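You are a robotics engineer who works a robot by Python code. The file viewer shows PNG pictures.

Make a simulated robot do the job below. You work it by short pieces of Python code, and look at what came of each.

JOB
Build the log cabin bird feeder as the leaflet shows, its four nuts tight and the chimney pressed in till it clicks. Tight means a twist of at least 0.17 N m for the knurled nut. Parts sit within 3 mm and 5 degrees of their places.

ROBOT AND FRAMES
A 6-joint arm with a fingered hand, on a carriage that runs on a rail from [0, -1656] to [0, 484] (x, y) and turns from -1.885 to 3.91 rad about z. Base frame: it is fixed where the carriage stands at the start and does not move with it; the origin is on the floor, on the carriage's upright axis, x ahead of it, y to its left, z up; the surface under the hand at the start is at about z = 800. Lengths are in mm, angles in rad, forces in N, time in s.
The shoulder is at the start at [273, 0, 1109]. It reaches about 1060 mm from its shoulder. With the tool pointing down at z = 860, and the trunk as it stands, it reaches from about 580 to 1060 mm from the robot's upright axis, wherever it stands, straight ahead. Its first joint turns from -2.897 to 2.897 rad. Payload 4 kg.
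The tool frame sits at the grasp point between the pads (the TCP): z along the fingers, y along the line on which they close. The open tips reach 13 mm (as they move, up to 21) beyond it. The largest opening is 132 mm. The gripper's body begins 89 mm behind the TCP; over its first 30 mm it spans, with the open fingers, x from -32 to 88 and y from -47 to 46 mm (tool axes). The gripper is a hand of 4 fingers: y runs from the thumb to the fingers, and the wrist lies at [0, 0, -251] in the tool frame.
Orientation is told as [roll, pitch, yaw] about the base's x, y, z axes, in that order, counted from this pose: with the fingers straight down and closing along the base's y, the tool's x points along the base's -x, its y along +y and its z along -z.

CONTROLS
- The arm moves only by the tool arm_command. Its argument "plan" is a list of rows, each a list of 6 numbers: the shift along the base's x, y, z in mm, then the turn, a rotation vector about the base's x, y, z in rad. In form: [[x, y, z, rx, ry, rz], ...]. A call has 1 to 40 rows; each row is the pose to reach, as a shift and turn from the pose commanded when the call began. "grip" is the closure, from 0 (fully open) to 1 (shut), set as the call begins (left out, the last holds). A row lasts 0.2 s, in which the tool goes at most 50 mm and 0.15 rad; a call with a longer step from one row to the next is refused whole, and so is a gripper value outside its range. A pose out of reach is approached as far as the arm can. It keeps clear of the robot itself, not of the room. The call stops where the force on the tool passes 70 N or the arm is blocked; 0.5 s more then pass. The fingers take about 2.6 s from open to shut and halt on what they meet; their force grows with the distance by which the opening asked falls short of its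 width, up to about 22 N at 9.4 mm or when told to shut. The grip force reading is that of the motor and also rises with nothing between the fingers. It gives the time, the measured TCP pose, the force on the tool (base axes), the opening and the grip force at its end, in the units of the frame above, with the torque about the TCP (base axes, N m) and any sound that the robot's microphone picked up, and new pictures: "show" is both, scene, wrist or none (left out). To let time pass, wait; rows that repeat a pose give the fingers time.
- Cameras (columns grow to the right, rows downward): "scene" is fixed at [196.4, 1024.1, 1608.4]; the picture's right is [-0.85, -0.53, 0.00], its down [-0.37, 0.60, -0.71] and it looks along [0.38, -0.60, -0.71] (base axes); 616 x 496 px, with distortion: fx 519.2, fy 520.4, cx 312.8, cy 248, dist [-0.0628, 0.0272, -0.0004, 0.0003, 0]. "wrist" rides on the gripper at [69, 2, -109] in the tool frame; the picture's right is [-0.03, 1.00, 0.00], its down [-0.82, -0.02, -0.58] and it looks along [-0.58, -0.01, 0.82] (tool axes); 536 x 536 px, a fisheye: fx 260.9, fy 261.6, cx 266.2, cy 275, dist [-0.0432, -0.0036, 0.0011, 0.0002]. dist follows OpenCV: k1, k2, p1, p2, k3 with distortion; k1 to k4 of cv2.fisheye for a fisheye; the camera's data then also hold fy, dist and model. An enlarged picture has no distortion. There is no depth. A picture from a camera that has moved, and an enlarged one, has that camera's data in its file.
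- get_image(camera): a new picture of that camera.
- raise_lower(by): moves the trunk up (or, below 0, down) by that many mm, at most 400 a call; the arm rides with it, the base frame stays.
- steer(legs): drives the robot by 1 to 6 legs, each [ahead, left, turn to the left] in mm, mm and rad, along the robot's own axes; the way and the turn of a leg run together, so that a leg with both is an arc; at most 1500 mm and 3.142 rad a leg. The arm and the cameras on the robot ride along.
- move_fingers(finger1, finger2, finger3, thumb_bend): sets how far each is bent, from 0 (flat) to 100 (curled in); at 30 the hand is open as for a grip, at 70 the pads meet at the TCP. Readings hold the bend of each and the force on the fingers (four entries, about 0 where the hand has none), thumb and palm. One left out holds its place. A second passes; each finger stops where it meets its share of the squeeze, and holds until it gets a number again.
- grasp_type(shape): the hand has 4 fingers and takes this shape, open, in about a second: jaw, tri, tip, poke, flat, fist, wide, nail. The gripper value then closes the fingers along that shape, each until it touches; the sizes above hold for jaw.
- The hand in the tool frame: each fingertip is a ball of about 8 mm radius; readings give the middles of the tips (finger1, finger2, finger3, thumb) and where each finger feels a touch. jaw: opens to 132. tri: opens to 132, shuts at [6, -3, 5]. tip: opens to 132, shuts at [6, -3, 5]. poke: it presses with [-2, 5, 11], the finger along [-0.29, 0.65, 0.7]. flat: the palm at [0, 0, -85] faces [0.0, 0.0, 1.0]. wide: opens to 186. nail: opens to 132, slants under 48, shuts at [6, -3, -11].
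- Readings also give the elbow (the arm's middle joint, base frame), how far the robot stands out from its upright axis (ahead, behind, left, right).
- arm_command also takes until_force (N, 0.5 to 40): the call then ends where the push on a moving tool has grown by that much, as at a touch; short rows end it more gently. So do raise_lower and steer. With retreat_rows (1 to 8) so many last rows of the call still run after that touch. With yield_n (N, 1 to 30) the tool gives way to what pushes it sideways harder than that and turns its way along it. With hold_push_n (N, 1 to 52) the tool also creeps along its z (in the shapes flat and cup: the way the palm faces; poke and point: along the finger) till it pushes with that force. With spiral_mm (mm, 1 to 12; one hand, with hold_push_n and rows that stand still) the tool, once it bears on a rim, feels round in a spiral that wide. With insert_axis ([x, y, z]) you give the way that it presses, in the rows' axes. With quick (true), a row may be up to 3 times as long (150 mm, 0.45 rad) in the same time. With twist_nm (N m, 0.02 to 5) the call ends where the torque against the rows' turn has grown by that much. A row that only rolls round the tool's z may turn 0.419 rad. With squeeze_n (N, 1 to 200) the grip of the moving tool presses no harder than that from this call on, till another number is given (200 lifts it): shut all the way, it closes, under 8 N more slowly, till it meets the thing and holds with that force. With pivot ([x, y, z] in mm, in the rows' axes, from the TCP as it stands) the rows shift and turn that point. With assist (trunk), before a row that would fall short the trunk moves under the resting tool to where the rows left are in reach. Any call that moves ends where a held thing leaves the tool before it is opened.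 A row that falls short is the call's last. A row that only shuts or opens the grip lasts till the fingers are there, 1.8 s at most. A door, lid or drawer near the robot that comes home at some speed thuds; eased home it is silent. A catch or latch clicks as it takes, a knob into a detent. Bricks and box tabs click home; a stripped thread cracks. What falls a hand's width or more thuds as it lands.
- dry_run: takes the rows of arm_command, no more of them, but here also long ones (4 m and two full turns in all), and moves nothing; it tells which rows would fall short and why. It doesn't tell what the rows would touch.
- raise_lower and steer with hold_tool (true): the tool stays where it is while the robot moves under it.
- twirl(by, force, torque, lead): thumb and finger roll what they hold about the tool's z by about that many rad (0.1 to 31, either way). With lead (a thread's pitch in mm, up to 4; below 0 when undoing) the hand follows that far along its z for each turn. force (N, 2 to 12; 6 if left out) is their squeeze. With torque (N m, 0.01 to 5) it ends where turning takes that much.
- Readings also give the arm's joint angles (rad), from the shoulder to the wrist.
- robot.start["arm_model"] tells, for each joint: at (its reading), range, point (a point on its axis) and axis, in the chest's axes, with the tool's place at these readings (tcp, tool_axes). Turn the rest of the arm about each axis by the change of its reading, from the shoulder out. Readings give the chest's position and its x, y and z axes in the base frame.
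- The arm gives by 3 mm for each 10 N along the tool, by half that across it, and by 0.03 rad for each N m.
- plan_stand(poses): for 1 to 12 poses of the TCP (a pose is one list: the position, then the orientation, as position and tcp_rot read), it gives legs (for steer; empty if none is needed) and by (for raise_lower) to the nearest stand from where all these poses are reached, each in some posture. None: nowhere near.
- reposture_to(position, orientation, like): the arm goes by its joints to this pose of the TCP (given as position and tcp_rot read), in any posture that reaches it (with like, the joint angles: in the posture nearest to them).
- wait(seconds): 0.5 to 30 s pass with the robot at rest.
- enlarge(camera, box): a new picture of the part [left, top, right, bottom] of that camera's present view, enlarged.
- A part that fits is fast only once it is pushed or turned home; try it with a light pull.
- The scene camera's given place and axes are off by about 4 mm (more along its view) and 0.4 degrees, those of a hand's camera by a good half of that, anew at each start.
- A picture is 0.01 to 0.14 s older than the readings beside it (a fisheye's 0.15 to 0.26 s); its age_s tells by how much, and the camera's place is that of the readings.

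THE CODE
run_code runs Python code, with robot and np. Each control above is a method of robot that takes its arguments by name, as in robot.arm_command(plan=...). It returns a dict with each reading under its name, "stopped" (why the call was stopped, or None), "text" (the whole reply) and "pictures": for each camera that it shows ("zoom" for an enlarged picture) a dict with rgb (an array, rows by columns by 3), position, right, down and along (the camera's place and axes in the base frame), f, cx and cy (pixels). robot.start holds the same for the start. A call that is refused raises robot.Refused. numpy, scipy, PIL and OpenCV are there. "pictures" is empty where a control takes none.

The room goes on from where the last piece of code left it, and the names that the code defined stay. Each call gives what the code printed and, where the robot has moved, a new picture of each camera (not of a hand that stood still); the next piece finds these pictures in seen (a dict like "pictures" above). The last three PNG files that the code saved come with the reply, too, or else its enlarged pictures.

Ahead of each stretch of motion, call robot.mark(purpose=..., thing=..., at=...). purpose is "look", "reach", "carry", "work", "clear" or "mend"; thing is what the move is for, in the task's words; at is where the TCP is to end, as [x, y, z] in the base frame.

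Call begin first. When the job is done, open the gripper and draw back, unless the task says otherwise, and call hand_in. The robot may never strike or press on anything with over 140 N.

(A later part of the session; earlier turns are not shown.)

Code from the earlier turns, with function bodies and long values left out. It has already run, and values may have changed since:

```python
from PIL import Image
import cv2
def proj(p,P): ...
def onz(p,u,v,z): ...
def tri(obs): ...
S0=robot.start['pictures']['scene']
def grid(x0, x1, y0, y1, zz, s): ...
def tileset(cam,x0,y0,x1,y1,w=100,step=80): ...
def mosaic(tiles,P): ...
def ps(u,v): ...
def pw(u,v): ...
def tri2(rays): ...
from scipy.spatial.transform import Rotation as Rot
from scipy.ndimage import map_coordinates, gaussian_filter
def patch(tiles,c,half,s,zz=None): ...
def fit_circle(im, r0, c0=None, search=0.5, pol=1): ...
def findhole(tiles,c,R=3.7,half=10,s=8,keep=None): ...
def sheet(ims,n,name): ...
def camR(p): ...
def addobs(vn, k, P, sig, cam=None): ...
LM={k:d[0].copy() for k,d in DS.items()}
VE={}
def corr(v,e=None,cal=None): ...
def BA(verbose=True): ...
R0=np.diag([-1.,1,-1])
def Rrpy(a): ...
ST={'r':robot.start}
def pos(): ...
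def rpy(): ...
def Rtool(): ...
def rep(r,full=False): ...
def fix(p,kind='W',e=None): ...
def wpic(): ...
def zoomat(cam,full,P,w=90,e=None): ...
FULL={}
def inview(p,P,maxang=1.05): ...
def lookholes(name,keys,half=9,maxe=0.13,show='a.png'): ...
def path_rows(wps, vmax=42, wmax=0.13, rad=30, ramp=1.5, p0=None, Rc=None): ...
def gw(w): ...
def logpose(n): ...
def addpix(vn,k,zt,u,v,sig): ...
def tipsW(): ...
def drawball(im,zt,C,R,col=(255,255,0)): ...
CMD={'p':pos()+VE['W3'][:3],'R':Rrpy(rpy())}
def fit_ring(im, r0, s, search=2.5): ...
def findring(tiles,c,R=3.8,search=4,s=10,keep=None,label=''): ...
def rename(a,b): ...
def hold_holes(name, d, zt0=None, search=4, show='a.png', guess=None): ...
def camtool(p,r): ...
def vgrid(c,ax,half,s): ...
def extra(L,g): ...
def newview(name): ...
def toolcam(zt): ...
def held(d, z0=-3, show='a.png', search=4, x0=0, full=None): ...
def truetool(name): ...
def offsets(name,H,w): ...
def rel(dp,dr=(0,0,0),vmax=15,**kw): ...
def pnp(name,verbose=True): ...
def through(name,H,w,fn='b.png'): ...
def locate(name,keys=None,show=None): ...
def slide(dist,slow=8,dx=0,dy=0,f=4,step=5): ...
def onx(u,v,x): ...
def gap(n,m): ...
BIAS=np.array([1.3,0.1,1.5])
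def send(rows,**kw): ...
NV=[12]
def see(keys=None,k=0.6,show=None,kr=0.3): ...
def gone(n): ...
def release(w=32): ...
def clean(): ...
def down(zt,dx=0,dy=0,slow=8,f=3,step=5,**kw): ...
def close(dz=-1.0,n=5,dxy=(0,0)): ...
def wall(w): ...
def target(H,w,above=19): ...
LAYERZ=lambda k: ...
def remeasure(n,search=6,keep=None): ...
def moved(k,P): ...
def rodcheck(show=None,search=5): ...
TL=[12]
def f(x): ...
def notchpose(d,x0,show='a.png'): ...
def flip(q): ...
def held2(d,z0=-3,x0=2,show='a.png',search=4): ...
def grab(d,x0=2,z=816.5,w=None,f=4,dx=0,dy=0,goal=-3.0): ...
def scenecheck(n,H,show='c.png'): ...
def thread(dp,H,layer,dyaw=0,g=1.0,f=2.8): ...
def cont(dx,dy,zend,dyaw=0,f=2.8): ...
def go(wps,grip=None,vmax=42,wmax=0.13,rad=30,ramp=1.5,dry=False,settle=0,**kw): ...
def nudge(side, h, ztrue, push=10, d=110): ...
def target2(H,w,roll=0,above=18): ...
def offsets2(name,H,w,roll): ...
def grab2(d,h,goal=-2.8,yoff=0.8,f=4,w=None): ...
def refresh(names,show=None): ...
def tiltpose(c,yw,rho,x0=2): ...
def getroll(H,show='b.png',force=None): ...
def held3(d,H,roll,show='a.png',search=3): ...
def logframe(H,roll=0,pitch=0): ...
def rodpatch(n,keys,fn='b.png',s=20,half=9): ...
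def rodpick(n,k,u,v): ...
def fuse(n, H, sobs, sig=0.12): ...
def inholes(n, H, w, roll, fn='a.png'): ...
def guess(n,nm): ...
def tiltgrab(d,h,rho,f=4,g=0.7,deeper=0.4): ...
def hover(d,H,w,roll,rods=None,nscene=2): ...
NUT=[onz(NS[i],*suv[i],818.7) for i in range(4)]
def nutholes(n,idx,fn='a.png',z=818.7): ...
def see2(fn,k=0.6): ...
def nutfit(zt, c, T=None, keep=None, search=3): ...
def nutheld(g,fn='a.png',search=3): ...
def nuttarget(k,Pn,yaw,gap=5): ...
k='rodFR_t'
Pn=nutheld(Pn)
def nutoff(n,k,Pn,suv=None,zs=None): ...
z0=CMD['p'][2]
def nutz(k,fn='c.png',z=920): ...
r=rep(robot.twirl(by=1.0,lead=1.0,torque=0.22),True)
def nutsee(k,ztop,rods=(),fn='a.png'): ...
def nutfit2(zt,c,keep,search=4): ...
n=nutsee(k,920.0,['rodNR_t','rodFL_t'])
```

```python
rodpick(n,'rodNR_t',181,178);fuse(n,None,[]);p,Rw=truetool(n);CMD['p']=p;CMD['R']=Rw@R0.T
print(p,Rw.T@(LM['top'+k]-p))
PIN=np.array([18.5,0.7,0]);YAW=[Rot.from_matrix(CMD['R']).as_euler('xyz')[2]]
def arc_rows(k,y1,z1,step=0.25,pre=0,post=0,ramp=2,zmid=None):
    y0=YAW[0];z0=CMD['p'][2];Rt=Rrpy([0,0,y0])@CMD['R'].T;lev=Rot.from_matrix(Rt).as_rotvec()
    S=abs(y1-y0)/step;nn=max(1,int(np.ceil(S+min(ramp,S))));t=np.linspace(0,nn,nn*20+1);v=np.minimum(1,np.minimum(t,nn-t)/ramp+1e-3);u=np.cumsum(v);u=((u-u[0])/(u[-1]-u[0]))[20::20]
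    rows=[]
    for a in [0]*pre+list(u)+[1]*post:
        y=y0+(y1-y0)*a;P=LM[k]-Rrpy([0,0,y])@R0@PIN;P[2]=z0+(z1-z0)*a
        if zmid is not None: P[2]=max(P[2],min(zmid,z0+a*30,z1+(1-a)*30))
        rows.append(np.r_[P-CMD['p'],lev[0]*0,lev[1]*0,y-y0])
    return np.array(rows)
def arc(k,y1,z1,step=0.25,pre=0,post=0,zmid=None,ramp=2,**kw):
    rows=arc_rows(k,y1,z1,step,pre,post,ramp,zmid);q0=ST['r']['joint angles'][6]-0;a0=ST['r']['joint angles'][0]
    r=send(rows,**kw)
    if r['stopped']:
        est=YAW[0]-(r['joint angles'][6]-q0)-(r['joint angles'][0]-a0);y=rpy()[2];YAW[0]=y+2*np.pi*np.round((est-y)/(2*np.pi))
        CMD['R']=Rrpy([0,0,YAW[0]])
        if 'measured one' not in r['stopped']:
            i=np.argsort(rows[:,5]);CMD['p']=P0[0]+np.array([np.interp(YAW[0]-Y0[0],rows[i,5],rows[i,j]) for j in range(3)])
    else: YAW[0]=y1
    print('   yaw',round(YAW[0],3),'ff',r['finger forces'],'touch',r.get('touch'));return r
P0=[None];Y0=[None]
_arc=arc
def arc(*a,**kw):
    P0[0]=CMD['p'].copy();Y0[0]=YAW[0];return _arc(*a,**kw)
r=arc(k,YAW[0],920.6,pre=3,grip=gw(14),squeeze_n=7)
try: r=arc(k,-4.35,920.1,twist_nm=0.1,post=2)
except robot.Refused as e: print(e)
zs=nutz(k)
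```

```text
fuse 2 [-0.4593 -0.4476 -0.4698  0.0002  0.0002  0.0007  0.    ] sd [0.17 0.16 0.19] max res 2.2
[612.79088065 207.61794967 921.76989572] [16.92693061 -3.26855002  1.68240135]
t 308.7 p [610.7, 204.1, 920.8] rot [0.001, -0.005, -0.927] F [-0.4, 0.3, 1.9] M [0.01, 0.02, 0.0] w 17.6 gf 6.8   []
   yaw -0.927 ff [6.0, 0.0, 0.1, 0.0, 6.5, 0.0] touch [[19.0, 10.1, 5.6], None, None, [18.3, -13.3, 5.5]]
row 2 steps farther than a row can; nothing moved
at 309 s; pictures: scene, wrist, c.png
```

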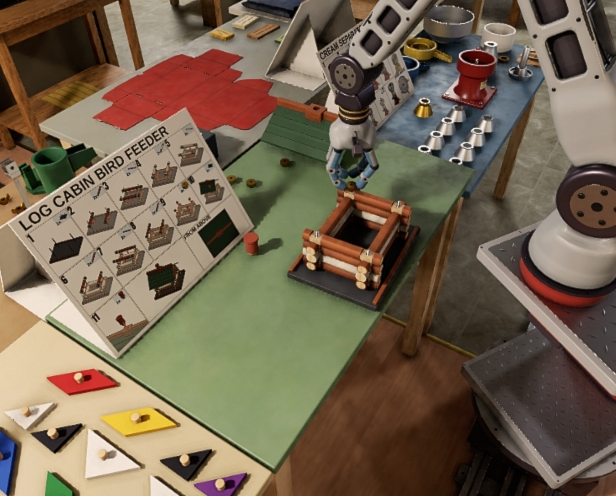

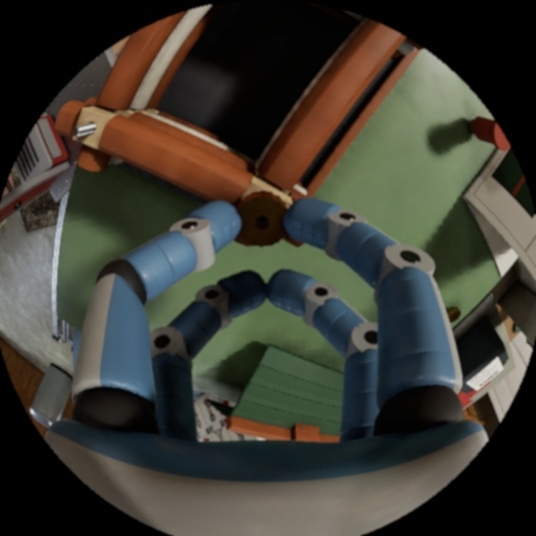

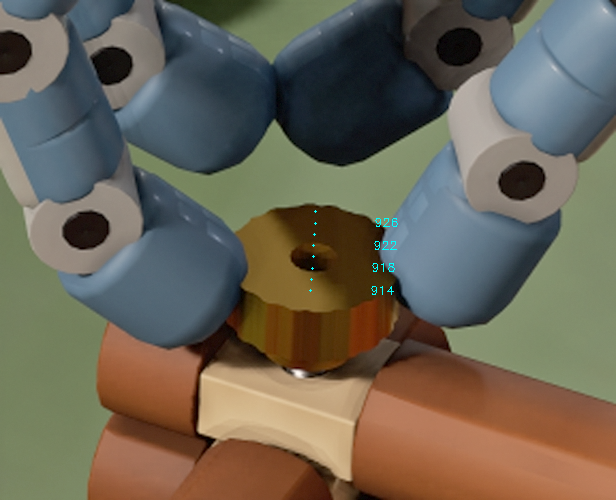

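```python
r=arc(k,-4.35,920.1,step=0.145,twist_nm=0.1,post=2);print(r['text'])
zs=nutz(k)
```

```text
t 314.8 p [593.5, 235.4, 918.6] rot [0.004, 0.001, 1.925] F [-1.2, -4.7, 1.2] M [-0.09, 0.04, 0.0] w 17.0 gf 7.6   []
   yaw -4.35 ff [7.3, 0.0, 0.1, 0.1, 4.3, 0.0] touch [[18.0, 11.6, 5.1], None, None, [18.7, -10.6, 5.3]]
time: 314.8
position: [593.5, 235.4, 918.6]
tcp_rot: [0.004, 0.001, 1.925]
wrist_force: [-1.2, -4.7, 1.2]
mean force: [-1.63, -5.67, 0.62]
moment: [-0.09, 0.04, 0.0]
grip_width: 17.0
grip_force: 7.6
shape: tip
bend: [64.0, 71.0, 71.0, 64.0]
finger forces: [7.3, 0.0, 0.1, 0.1, 4.3, 0.0]
fingertips: [[18.6, 18.4, 5.5], [-17.8, 7.3, 1.7], [-18.2, -6.6, 1.7], [19.1, -17.1, 5.2]]
touch: [[18.0, 11.6, 5.1], -, -, [18.7, -10.6, 5.3]]
joint angles: [1.005, 0.456, 0.0, 2.145, -0.003, 0.545, 2.801]
elbow: [365.8, 232.2, 1471.6]
joints allow a turn about the tool's z of: [0.175, -5.76]
trunk travel left (down, up): [-425.0, 203.0]
robot x, y, heading: [-5.2, 2.5, 1.015]
stands out: [676.0, 1672.0, 487.0, 1104.0]
chest position: [143.9, 230.9, 1108.9]
chest axes: [[0.5269, 0.8499, 0.0002], [-0.8499, 0.5269, 0.0], [0.0, -0.0002, 1.0]]
at 315 s; pictures: scene, wrist, c.png
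```

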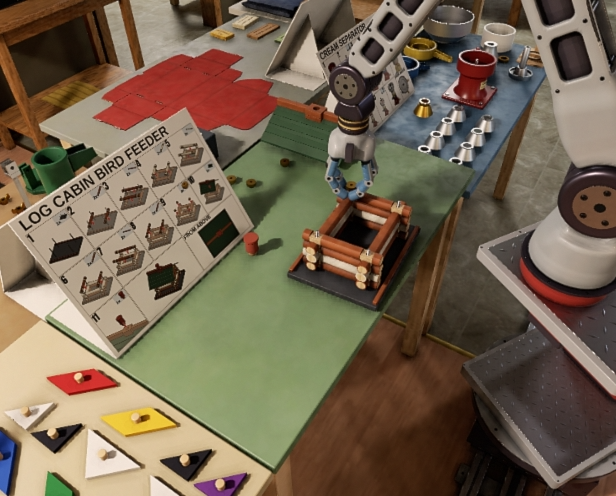

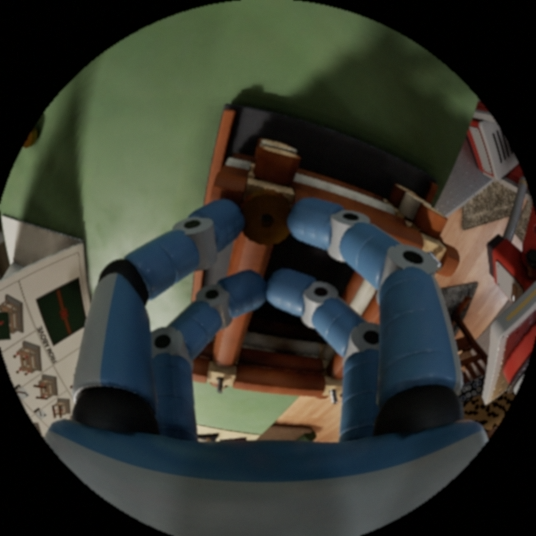

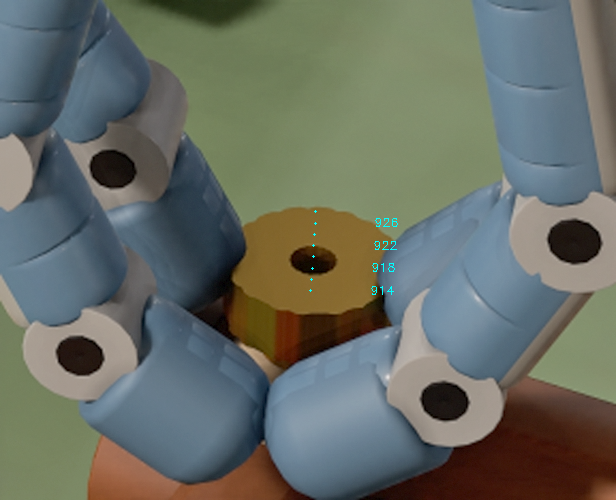

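```python
n=nutsee(k,919.4,['rodNL_t','rodFL_t','rodNR_t']);p,Rw=truetool(n);print(p,CMD['p'],Rw.T@(LM['top'+k]-p));TL[0]=7;rodcheck();
```

```text
fuse 0 [ 0.1134 -0.639  -0.2975 -0.0009  0.0008  0.0003  0.    ] sd [0.64 0.74 0.66] max res 1.3
fuse 1 [ 0.2239  1.2514  0.1518 -0.0006  0.0008  0.0002  0.    ] sd [0.2  0.32 0.68] max res 2.8
[594.80016667 238.06218764 920.8654553 ] [594.11913115 236.73539864 920.1       ] [19.51462868  1.63429349  1.4628512 ]
rods {'NL': ([-0.2, 0.2], 0.95), 'FL': ([-0.1, 0.1], 0.98), 'NR': ([0.0, 0.0], 0.95), 'FR': ([2.2, -3.0], 0.19)}
at 315 s; pictures: a.png, b.png
```

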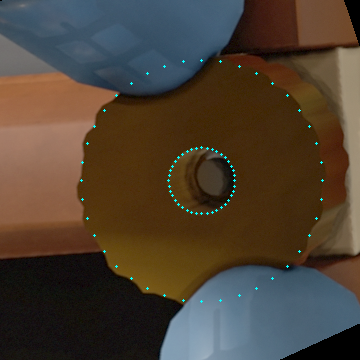

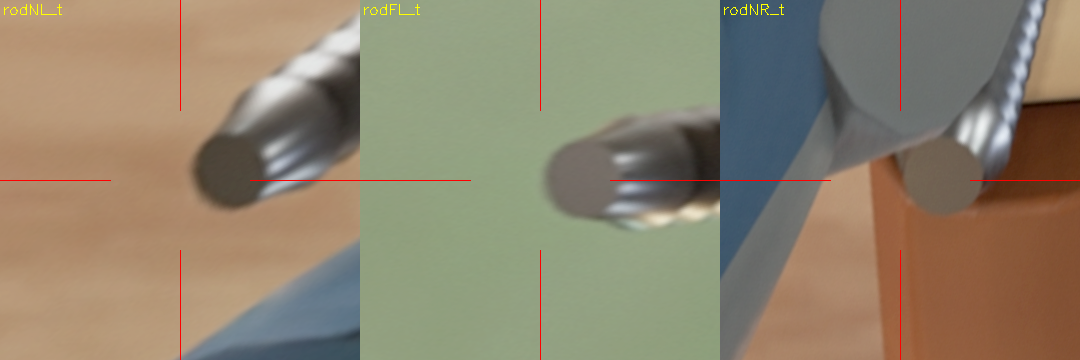

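```python
CMD['p']=CMD['p']+[0.8,1.6,0.6]
r=arc(k,1.2,919.9,step=0.3,pre=2,post=2,zmid=922.5,ramp=3,grip=gw(34),quick=True)
n=nutsee(k,919.4);p,Rw=truetool(n);print(p,p-CMD['p'],Rw.T@(LM['top'+k]-p))
```

```text
t 320.2 p [606.9, 235.6, 918.2] rot [-0.001, -0.003, 1.201] F [-0.7, -0.9, 0.6] M [0.0, -0.03, 0.03] w 34.9 gf 0.0   []
   yaw 1.2 ff [0.0, 0.0, 0.0, 0.0, 0.0, 0.0] touch None
fuse 0 [ 0.5712 -0.0788 -0.0234  0.0005  0.0001 -0.0001  0.    ] sd [0.72 0.64 0.64] max res 0.6
fuse 1 [ 1.1337  0.8219  0.3598  0.0006  0.     -0.0001  0.    ] sd [0.19 0.3  0.64] max res 1.3
[608.19641538 236.69350585 920.11572261] [0.81735752 0.51566359 0.21572261] [19.27685908  1.29844925  0.67030259]
at 320 s; pictures: scene, wrist, a.png
```

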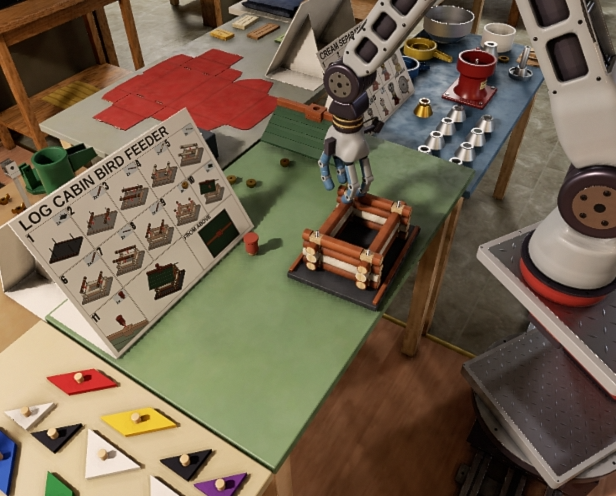

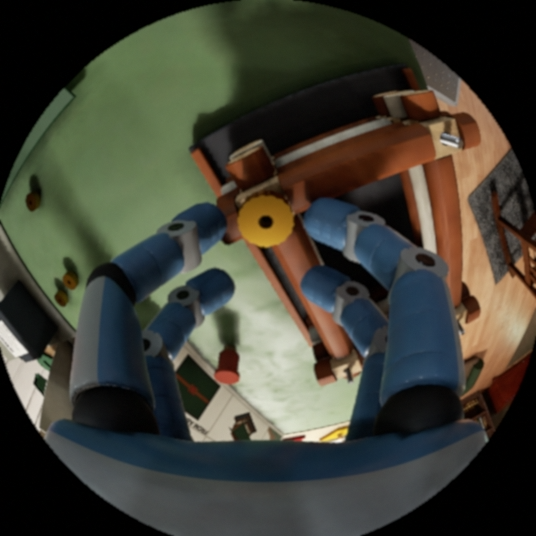

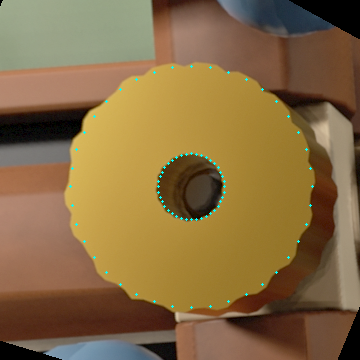

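```python
CMD['p']=CMD['p']+[0.55,0.35,0.1]
def axtorque(r):
    a=Rtool()@PIN/1000;F=np.array(r.get('mean force',r['wrist_force']));return r['moment'][2]-(a[0]*F[1]-a[1]*F[0])
def turn(k,by,dz=0,step=0.145,post=1,**kw):
    # clockwise by 'by' about the pinch point
    S=by/step;nn=int(np.ceil(S+1));t=np.linspace(0,nn,nn*20+1);v=np.minimum(1,np.minimum(t,nn-t)+1e-3);u=np.cumsum(v);u=((u-u[0])/(u[-1]-u[0]))[20::20]
    rows=[[0,0,dz*a,0,0,-by*a] for a in list(u)+[1]*post];piv=Rrpy([0,0,YAW[0]])@R0@PIN;c0=CMD['p']+piv
    q=ST['r']['joint angles'];r=rep(robot.arm_command(plan=rows,pivot=piv.tolist(),**kw));q1=r['joint angles']
    if r['stopped']:
        est=YAW[0]-(q1[6]-q[6])-(q1[0]-q[0]);y=rpy()[2];y=y+2*np.pi*np.round((est-y)/(2*np.pi))
    else: y=YAW[0]-by
    done=YAW[0]-y;YAW[0]=y;CMD['R']=Rrpy([0,0,y]);CMD['p']=c0-CMD['R']@R0@PIN+[0,0,dz*done/by]
    print('   turned',round(done,3),'yaw',round(y,3),'axis torque',round(axtorque(r),3),'meanF',r.get('mean force'),'ff',r['finger forces'],'touch',r.get('touch'));return r,done
r=arc(k,YAW[0],919.9,pre=2,grip=1.0,squeeze_n=8)
r,done=turn(k,5.45,-0.3,twist_nm=0.13);zs=nutz(k)
```

```text
t 322.0 p [606.9, 235.6, 918.1] rot [-0.001, -0.003, 1.199] F [0.5, -0.4, 0.5] M [0.0, -0.03, -0.01] w 12.3 gf 7.7   []
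   yaw 1.2 ff [4.6, 0.0, 0.0, 0.1, 4.7, 0.1] touch [[19.4, 11.9, 5.2], None, None, [17.4, -11.5, 4.5]]
t 330.4 p [591.1, 234.9, 917.8] rot [0.002, -0.001, 2.036] F [0.4, 1.0, -0.4] M [-0.01, 0.0, 0.07] w 11.0 gf 8.1   []
   turned 5.45 yaw -4.25 axis torque 0.056 meanF None ff [7.5, 0.0, 0.1, 0.0, 7.3, 0.0] touch [[17.7, 11.5, 4.9], None, None, [18.8, -10.8, 5.2]]
at 330 s; pictures: scene, wrist, c.png
```

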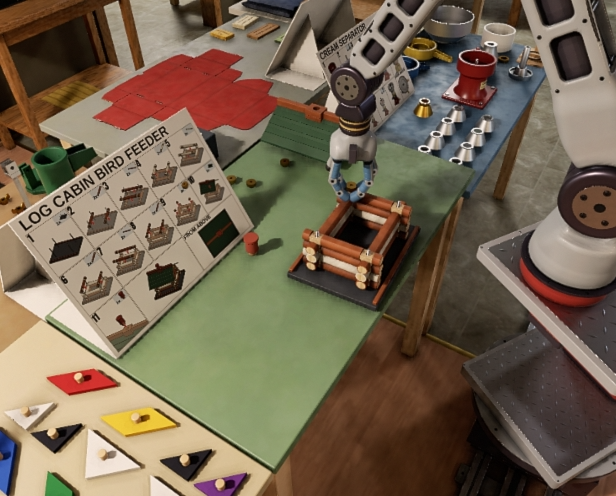

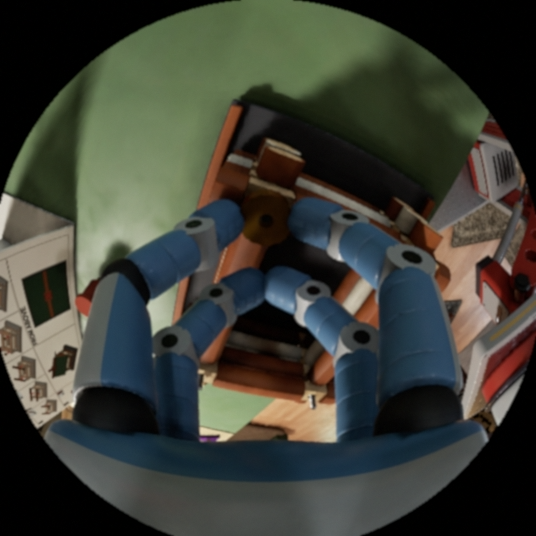

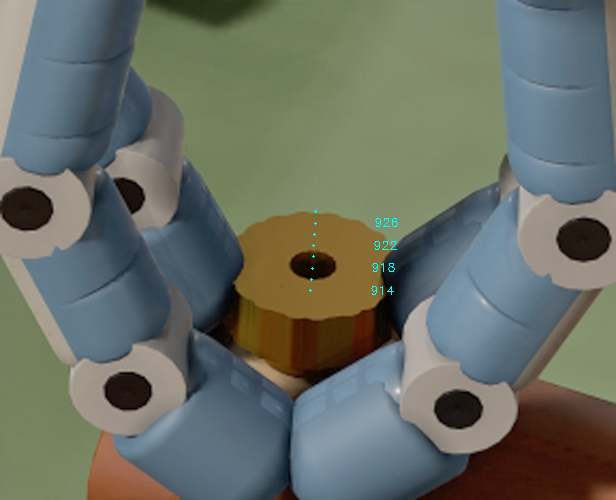

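```python
import inspect
robot.mark(purpose="work",thing="knurled nut on the far right rod",at=[607.9,236.5,919.6])
r=arc(k,1.2,919.6,step=0.3,pre=2,post=2,zmid=922.5,ramp=3,grip=gw(34),quick=True)
n=nutsee(k,918.5)
p,Rw=truetool(n);print('true-cmd',p-CMD['p'],'nut axis in tool',Rw.T@(np.r_[LM[k][:2],918.5]-p))
zs=nutz(k)
```

```text
t 336.8 p [607.8, 235.0, 918.4] rot [-0.005, -0.004, 1.201] F [-0.9, -0.1, 0.1] M [-0.03, -0.01, -0.01] w 33.3 gf 0.1   []
   yaw 1.2 ff [0.0, 0.0, 0.0, 0.0, 0.0, 0.0] touch None
fuse 0 [ 0.5811 -0.2262  0.3461 -0.0004 -0.0007 -0.0006  0.    ] sd [0.73 0.65 0.67] max res 0.8
fuse 1 [ 0.1776  0.2027  0.4649 -0.0003 -0.0007 -0.0006  0.    ] sd [0.2  0.29 0.62] max res 1.1
true-cmd [ 0.72871919 -0.41546626  0.07498677] nut axis in tool [18.37838005  1.57366559  1.08957403]
at 337 s; pictures: scene, wrist, a.png, c.png
```

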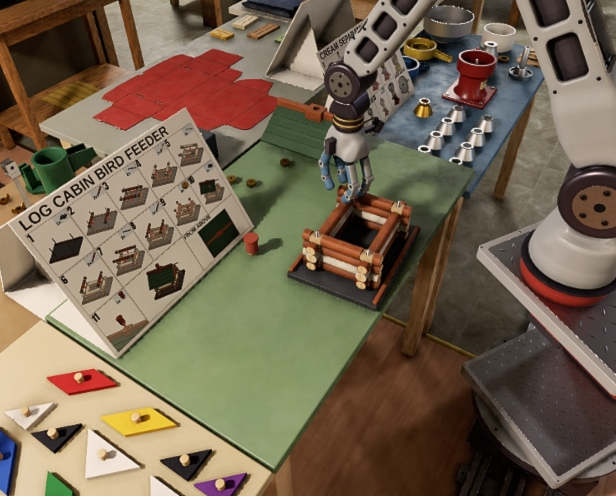

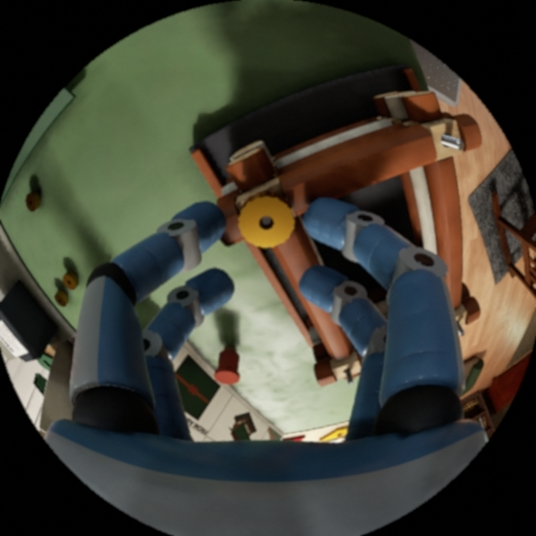

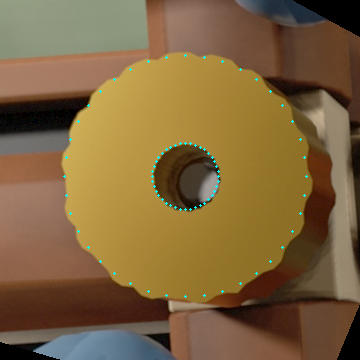

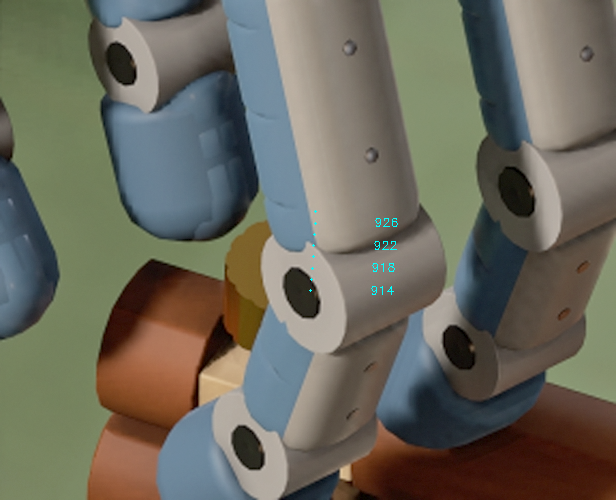

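```python
CMD['p'][:2]+=0.6*(p-CMD['p'])[:2]
r=arc(k,YAW[0],919.5,pre=2,grip=1.0,squeeze_n=8)
print(axtorque(r))
r,d=turn(k,5.45,-0.5,twist_nm=0.13)
```

```text
t 338.6 p [605.4, 235.6, 917.0] rot [-0.003, -0.002, 1.199] F [0.1, -0.1, -0.3] M [0.01, -0.02, 0.02] w 13.8 gf 8.4   []
   yaw 1.2 ff [3.2, 0.2, 0.1, 0.0, 3.8, 0.1] touch [[18.0, 11.8, 5.1], None, None, [19.1, -12.1, 4.8]]
0.017564531581004683
t 346.9 p [590.7, 234.7, 915.8] rot [0.0, 0.0, 2.033] F [-0.4, -0.5, 0.0] M [0.03, 0.0, -0.02] w 12.3 gf 7.6   []
   turned 5.45 yaw -4.25 axis torque -0.009 meanF None ff [6.4, 0.0, 0.0, 0.0, 5.4, 0.1] touch [[19.1, 10.0, 4.3], None, None, [19.1, -12.0, 4.3]]
at 347 s; pictures: scene, wrist
```

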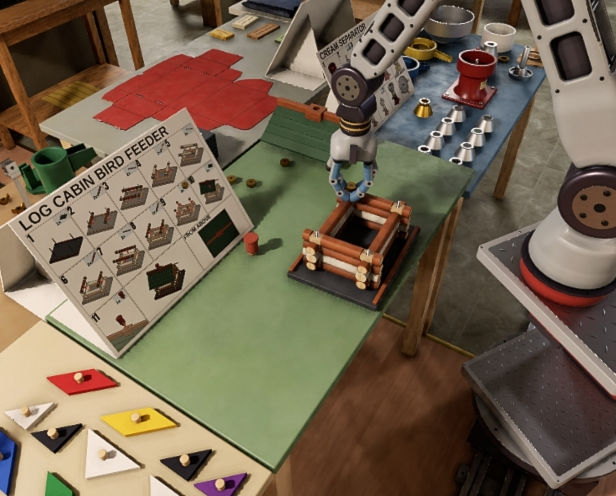

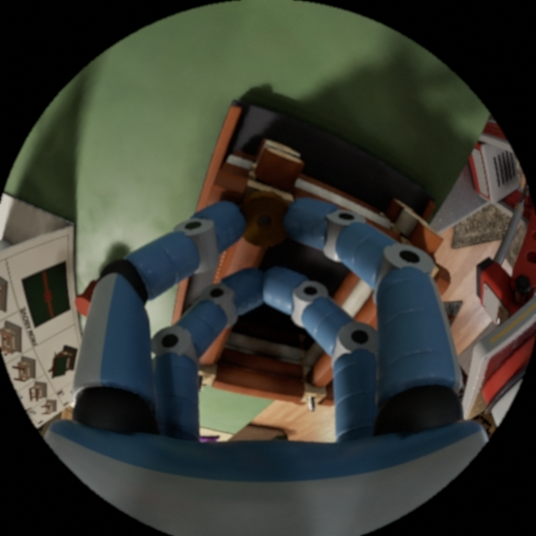

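```python
zs=nutz(k)
n=nutsee(k,917.7)
p,Rw=truetool(n);print('true',p,'true-cmd',p-CMD['p'],'nut axis in tool',Rw.T@(np.r_[LM[k][:2],917.7]-p))
print(ST['r']['text'])
```

```text
fuse 0 [-0.2366 -0.594  -0.1092  0.0003  0.0002 -0.0005  0.    ] sd [0.65 0.73 0.64] max res 0.8
fuse 1 [-0.267   0.7554  0.2552  0.0005  0.0002 -0.0005  0.    ] sd [0.2  0.3  0.64] max res 2.2
true [592.20674898 236.76401796 917.78501475] true-cmd [-0.19013705  0.70568399 -1.21498525] nut axis in tool [19.21530078  0.86715421  0.10397216]
time: 346.9
position: [590.7, 234.7, 915.8]
tcp_rot: [0.0, 0.0, 2.033]
wrist_force: [-0.4, -0.5, 0.0]
moment: [0.03, 0.0, -0.02]
grip_width: 12.3
grip_force: 7.6
shape: tip
bend: [66.0, 72.0, 71.0, 64.0]
finger forces: [6.4, 0.0, 0.0, 0.0, 5.4, 0.1]
fingertips: [[17.6, 15.9, 3.9], [-18.2, 3.4, 4.0], [-17.4, -6.6, 4.5], [17.7, -15.7, 4.2]]
touch: [[19.1, 10.0, 4.3], -, -, [19.1, -12.0, 4.3]]
joint angles: [1.009, 0.456, 0.0, 2.155, 0.0, 0.529, 2.684]
elbow: [365.4, 231.4, 1473.9]
joints allow a turn about the tool's z of: [0.349, -5.585]
trunk travel left (down, up): [-425.0, 203.0]
robot x, y, heading: [-5.2, 2.5, 1.015]
stands out: [676.0, 1672.0, 487.0, 1104.0]
chest position: [143.9, 231.0, 1108.9]
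chest axes: [[0.5268, 0.85, 0.0], [-0.85, 0.5268, 0.0], [0.0, 0.0, 1.0]]
at 347 s; pictures: c.png, a.png
```

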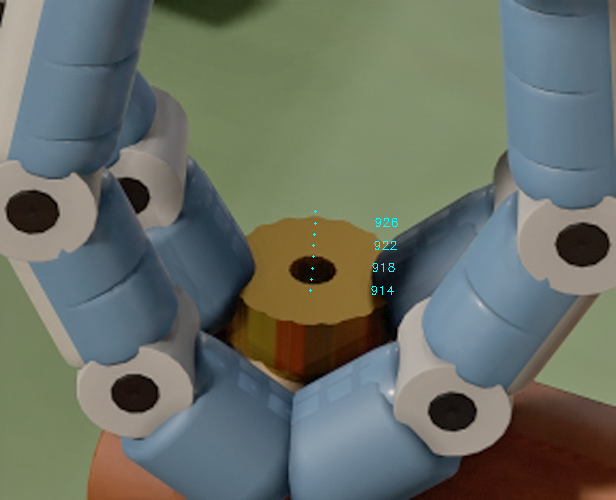

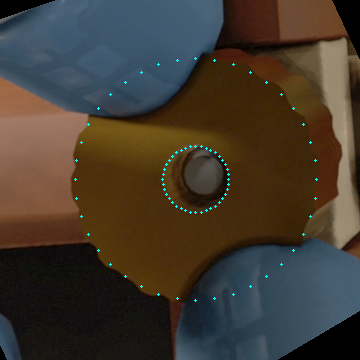

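```python
def fixcmd(k,ztop,g=0.6):
    n=nutsee(k,ztop);p,Rw=truetool(n);e=p-CMD['p'];print('true-cmd',np.round(e,2),'nut axis in tool',np.round(Rw.T@(np.r_[LM[k][:2],ztop]-p),2));CMD['p'][:2]+=g*e[:2];return n
r=arc(k,1.2,919.8,step=0.3,pre=2,post=2,zmid=922.5,ramp=3,grip=gw(34),quick=True)
fixcmd(k,917.7)
```

```text
t 353.3 p [605.7, 234.5, 918.9] rot [0.0, 0.0, 1.202] F [0.1, -0.2, 0.0] M [0.02, 0.03, -0.01] w 33.8 gf 0.1   []
   yaw 1.2 ff [0.0, 0.0, 0.0, 0.0, 0.0, 0.1] touch None
fuse 0 [ 0.0009 -0.2291  0.7577 -0.0003  0.0005 -0.0005  0.    ] sd [0.64 0.65 0.78] max res 0.8
fuse 1 [ 0.5166  0.871   1.3766 -0.0002  0.0004 -0.0005  0.    ] sd [0.21 0.33 0.73] max res 1.5
true-cmd [ 0.14 -0.23  0.47] nut axis in tool [18.33  0.98  2.55]
at 353 s; pictures: scene, wrist, a.png
```

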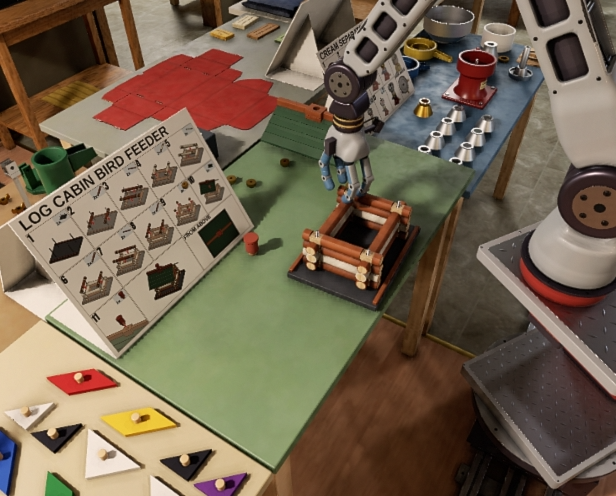

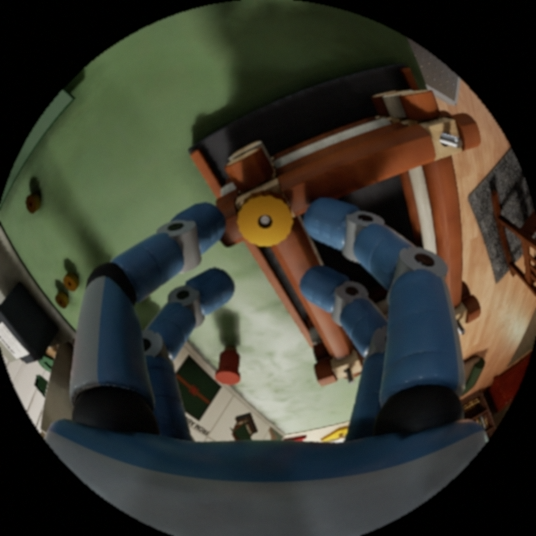

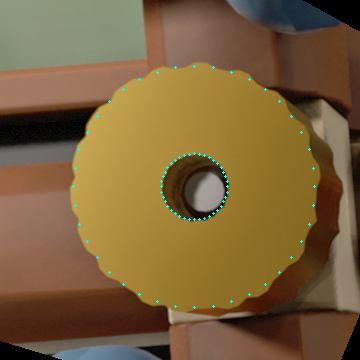

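```python
r=arc(k,YAW[0],919.3,pre=2,grip=1.0,squeeze_n=9)
r,d=turn(k,5.45,-0.3,twist_nm=0.13)
zs=nutz(k)
```

```text
t 355.1 p [605.8, 234.5, 918.5] rot [0.0, 0.0, 1.202] F [0.0, 0.4, 0.4] M [0.03, 0.01, 0.03] w 14.2 gf 8.9   []
   yaw 1.2 ff [6.2, 0.0, 0.0, 0.0, 6.6, 0.0] touch [[18.3, 11.4, 5.1], None, None, [18.9, -10.9, 5.5]]
t 363.3 p [590.9, 235.4, 917.5] rot [-0.002, 0.001, 2.036] F [0.7, -0.4, -0.8] M [0.03, 0.01, 0.02] w 13.4 gf 9.3   []
   turned 5.45 yaw -4.25 axis torque 0.011 meanF None ff [7.7, 0.0, 0.0, 0.0, 8.2, 0.1] touch [[17.7, 13.3, 4.8], None, None, [19.3, -11.3, 4.7]]
at 363 s; pictures: scene, wrist, c.png
```

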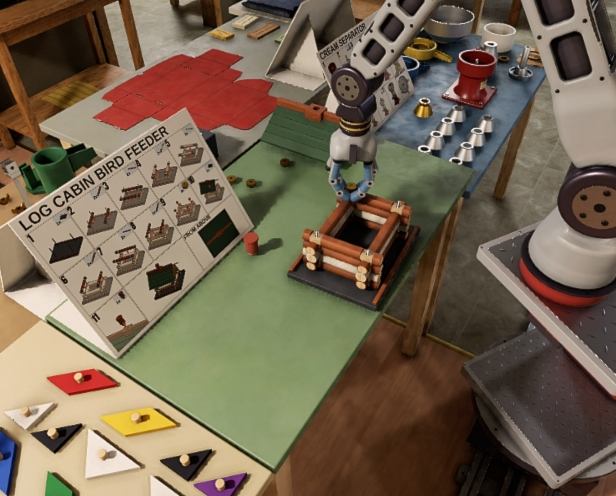

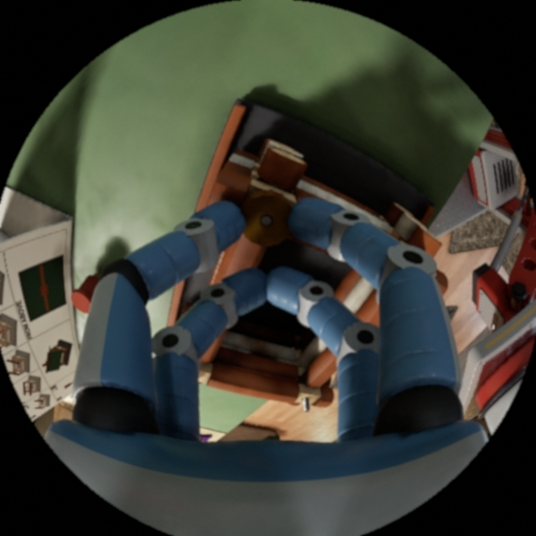

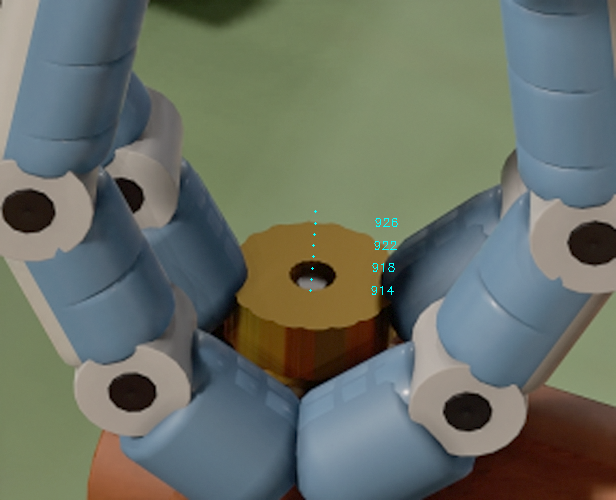

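```python
print([ (a,np.round(LM[a],1)) for a in LM if 'rod' in a])
rodcheck()
```

```text
[('rodFL_b', array([588. , 378.6, 820.9])), ('rodFL_t', array([588. , 378.6, 915.6])), ('rodFR_b', array([600. , 219.2, 820.6])), ('rodFR_t', array([600. , 219.2, 915.5])), ('rodNL_b', array([478.3, 370.3, 821. ])), ('rodNL_t', array([478.3, 370.3, 915.6])), ('rodNR_b', array([490.4, 210.9, 820.8])), ('rodNR_t', array([490.4, 210.9, 915.5])), ('toprodFR_t', array([600. , 219.2, 917.7]))]
rods {'NL': ([-0.2, 0.2], 0.95), 'FL': ([-0.1, 0.1], 0.98), 'NR': ([0.0, 0.0], 0.95), 'FR': ([0.8, -1.9], 0.26)}
at 363 s; pictures: 1418_zoom.png, 1419_zoom.png, 1420_zoom.png
```

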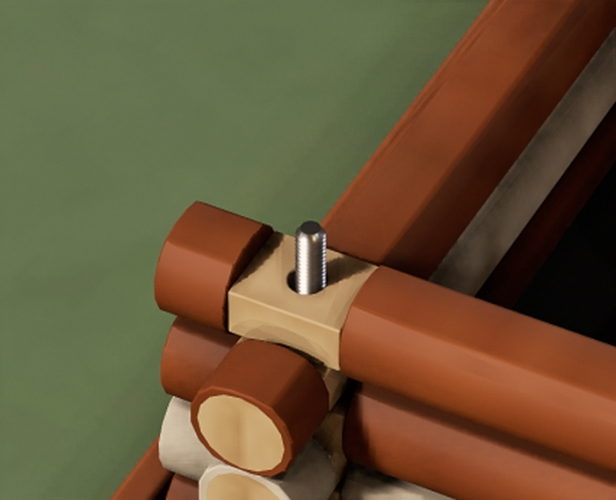

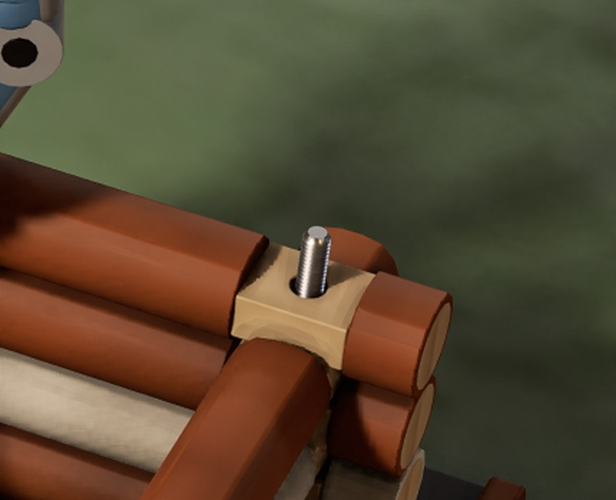

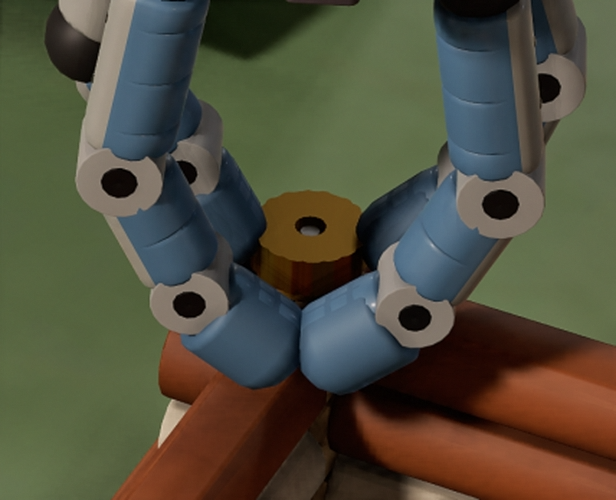

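```python
ims=[]
for kk in ['rodFL_t','rodNL_t','rodNR_t']:
    zs=zoomat('scene',S0,LM[kk]+[0,0,-8],w=22);im=(255*(zs['rgb']/255.)**0.7).astype(np.uint8).copy()
    for zz,col in ((902,(0,255,255)),(900,(255,0,0))):
        for a in np.linspace(0,2*np.pi,24,endpoint=False):
            u,v=proj(zs,np.r_[LM[kk][:2]+4.2*np.array([np.cos(a),np.sin(a)]),zz]);cv2.circle(im,(int(round(u)),int(round(v))),1,col,-1)
    u,v=proj(zs,LM[kk]);cv2.circle(im,(int(round(u)),int(round(v))),2,(255,0,0),-1)
    ims.append(im)
sheet(ims,3,'a.png')
```

```text
at 363 s; pictures: a.png
```

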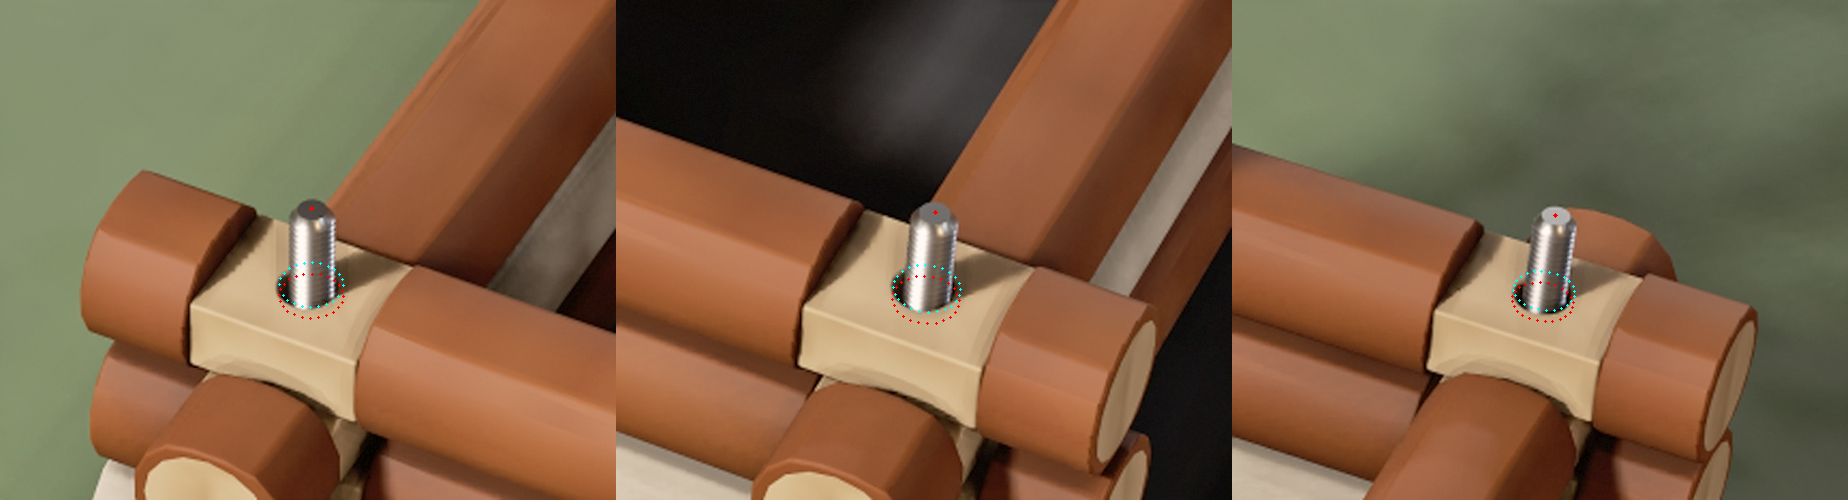

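```python
ims=[]
for i in [0,1,3]:
    P=np.r_[NUT[i][:2],818.7]
    zs=zoomat('scene',S0,P+[0,0,-8],w=20);im=(255*(zs['rgb']/255.)**0.5).astype(np.uint8).copy()
    for zz,rr,col in ((818.7,12,(0,255,255)),(808.7,12,(255,0,0)),(803,8,(255,255,0))):
        for a in np.linspace(0,2*np.pi,36,endpoint=False):
            u,v=proj(zs,np.r_[P[:2]+rr*np.array([np.cos(a),np.sin(a)]),zz]);cv2.circle(im,(int(round(u)),int(round(v))),1,col,-1)
    ims.append(im)
sheet(ims,3,'a.png')
```

```text
at 363 s; pictures: a.png
```

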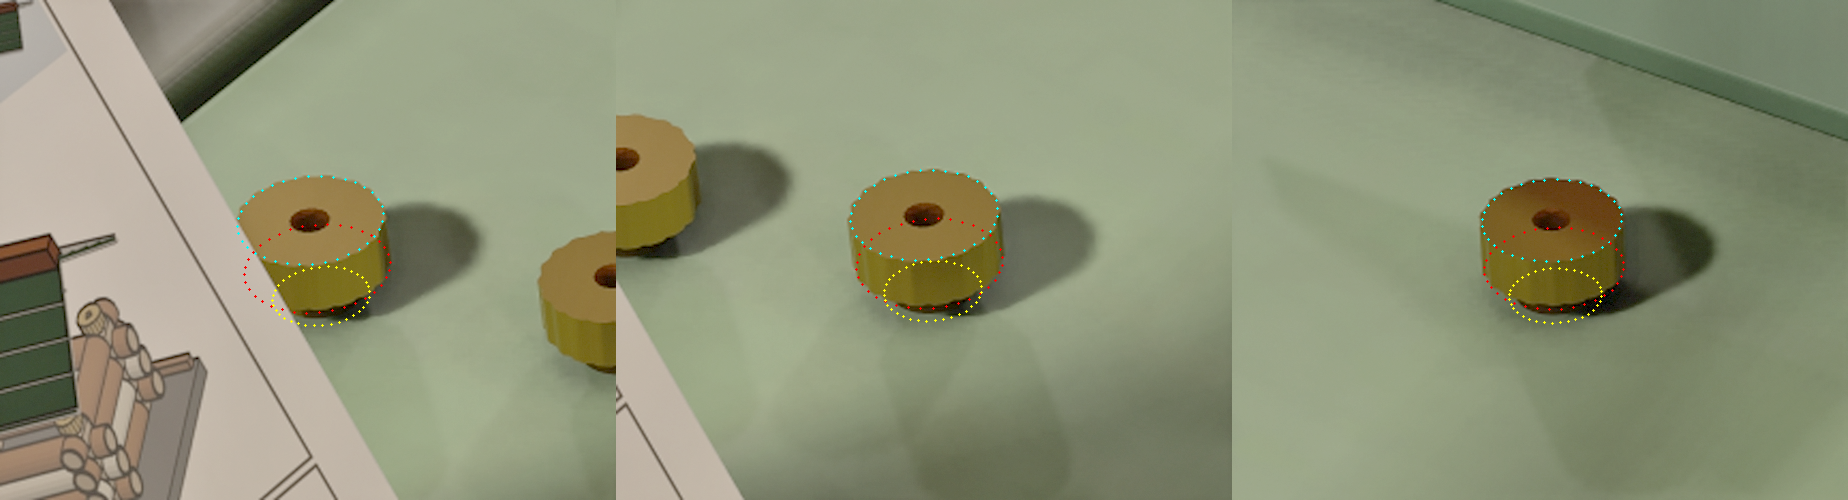

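```python
r=arc(k,1.2,919.2,step=0.3,pre=2,post=2,zmid=922.5,ramp=3,grip=gw(34),quick=True)
fixcmd(k,916.8)
```

```text
t 369.9 p [606.1, 235.2, 916.7] rot [-0.001, 0.0, 1.198] F [0.7, -0.5, -0.3] M [0.02, 0.04, 0.0] w 34.5 gf 0.3   []
   yaw 1.2 ff [0.0, 0.1, 0.0, 0.0, 0.0, 0.0] touch None
fuse 0 [ 0.1213 -0.1622  0.0942 -0.      0.0001 -0.0005  0.    ] sd [0.64 0.65 0.64] max res 0.6
fuse 1 [ 0.9614  0.7227  0.5227  0.0001  0.     -0.0005  0.    ] sd [0.2  0.3  0.65] max res 1.2
true-cmd [ 0.75  0.18 -0.66] nut axis in tool [18.94  1.32  1.74]
at 370 s; pictures: scene, wrist, a.png
```

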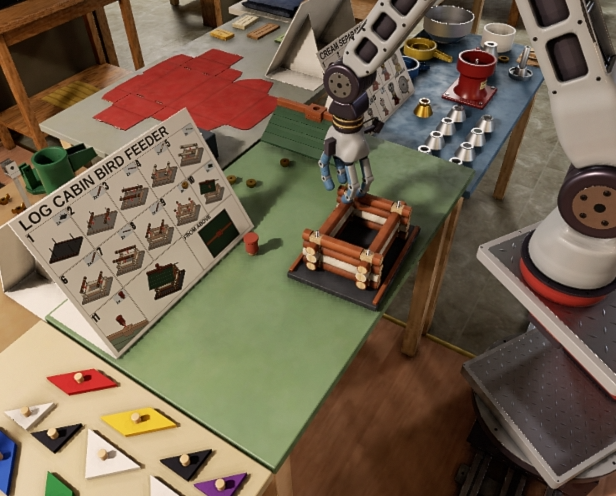

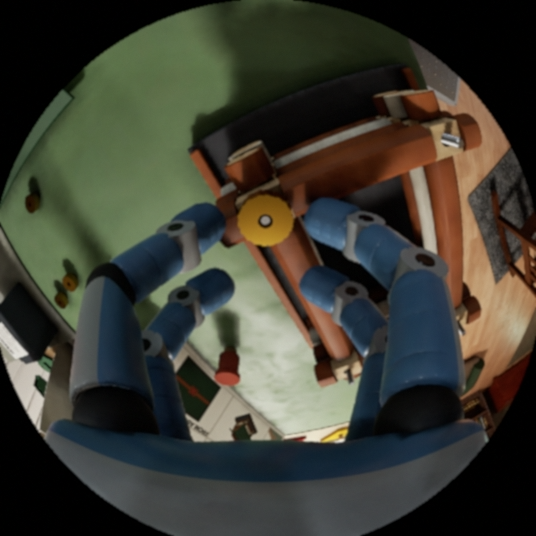

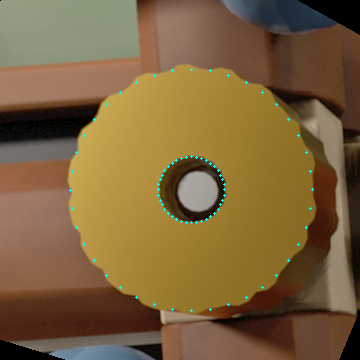

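```python
r=arc(k,YAW[0],919.2,pre=2,grip=1.0,squeeze_n=14)
r,d=turn(k,5.45,0.0,twist_nm=0.13)
zs=nutz(k)
```

```text
t 371.7 p [606.4, 234.4, 917.4] rot [-0.001, 0.0, 1.198] F [0.8, 0.2, -0.6] M [-0.01, -0.01, 0.0] w 11.9 gf 13.9   []
   yaw 1.2 ff [7.9, 0.0, 0.0, 0.1, 8.7, 0.1] touch [[17.5, 11.8, 5.1], None, None, [18.6, -11.2, 4.9]]
t 381.0 p [591.3, 235.3, 915.3] rot [-0.006, 0.003, 2.037] F [3.4, -1.0, -1.4] M [0.0, -0.03, 0.15] w 9.8 gf 13.8   []
   turned 5.45 yaw -4.25 axis torque 0.1 meanF None ff [12.1, 0.0, 0.0, 0.1, 13.6, 0.0] touch [[18.2, 12.6, 4.8], None, None, [19.0, -12.6, 4.7]]
at 381 s; pictures: scene, wrist, c.png
```

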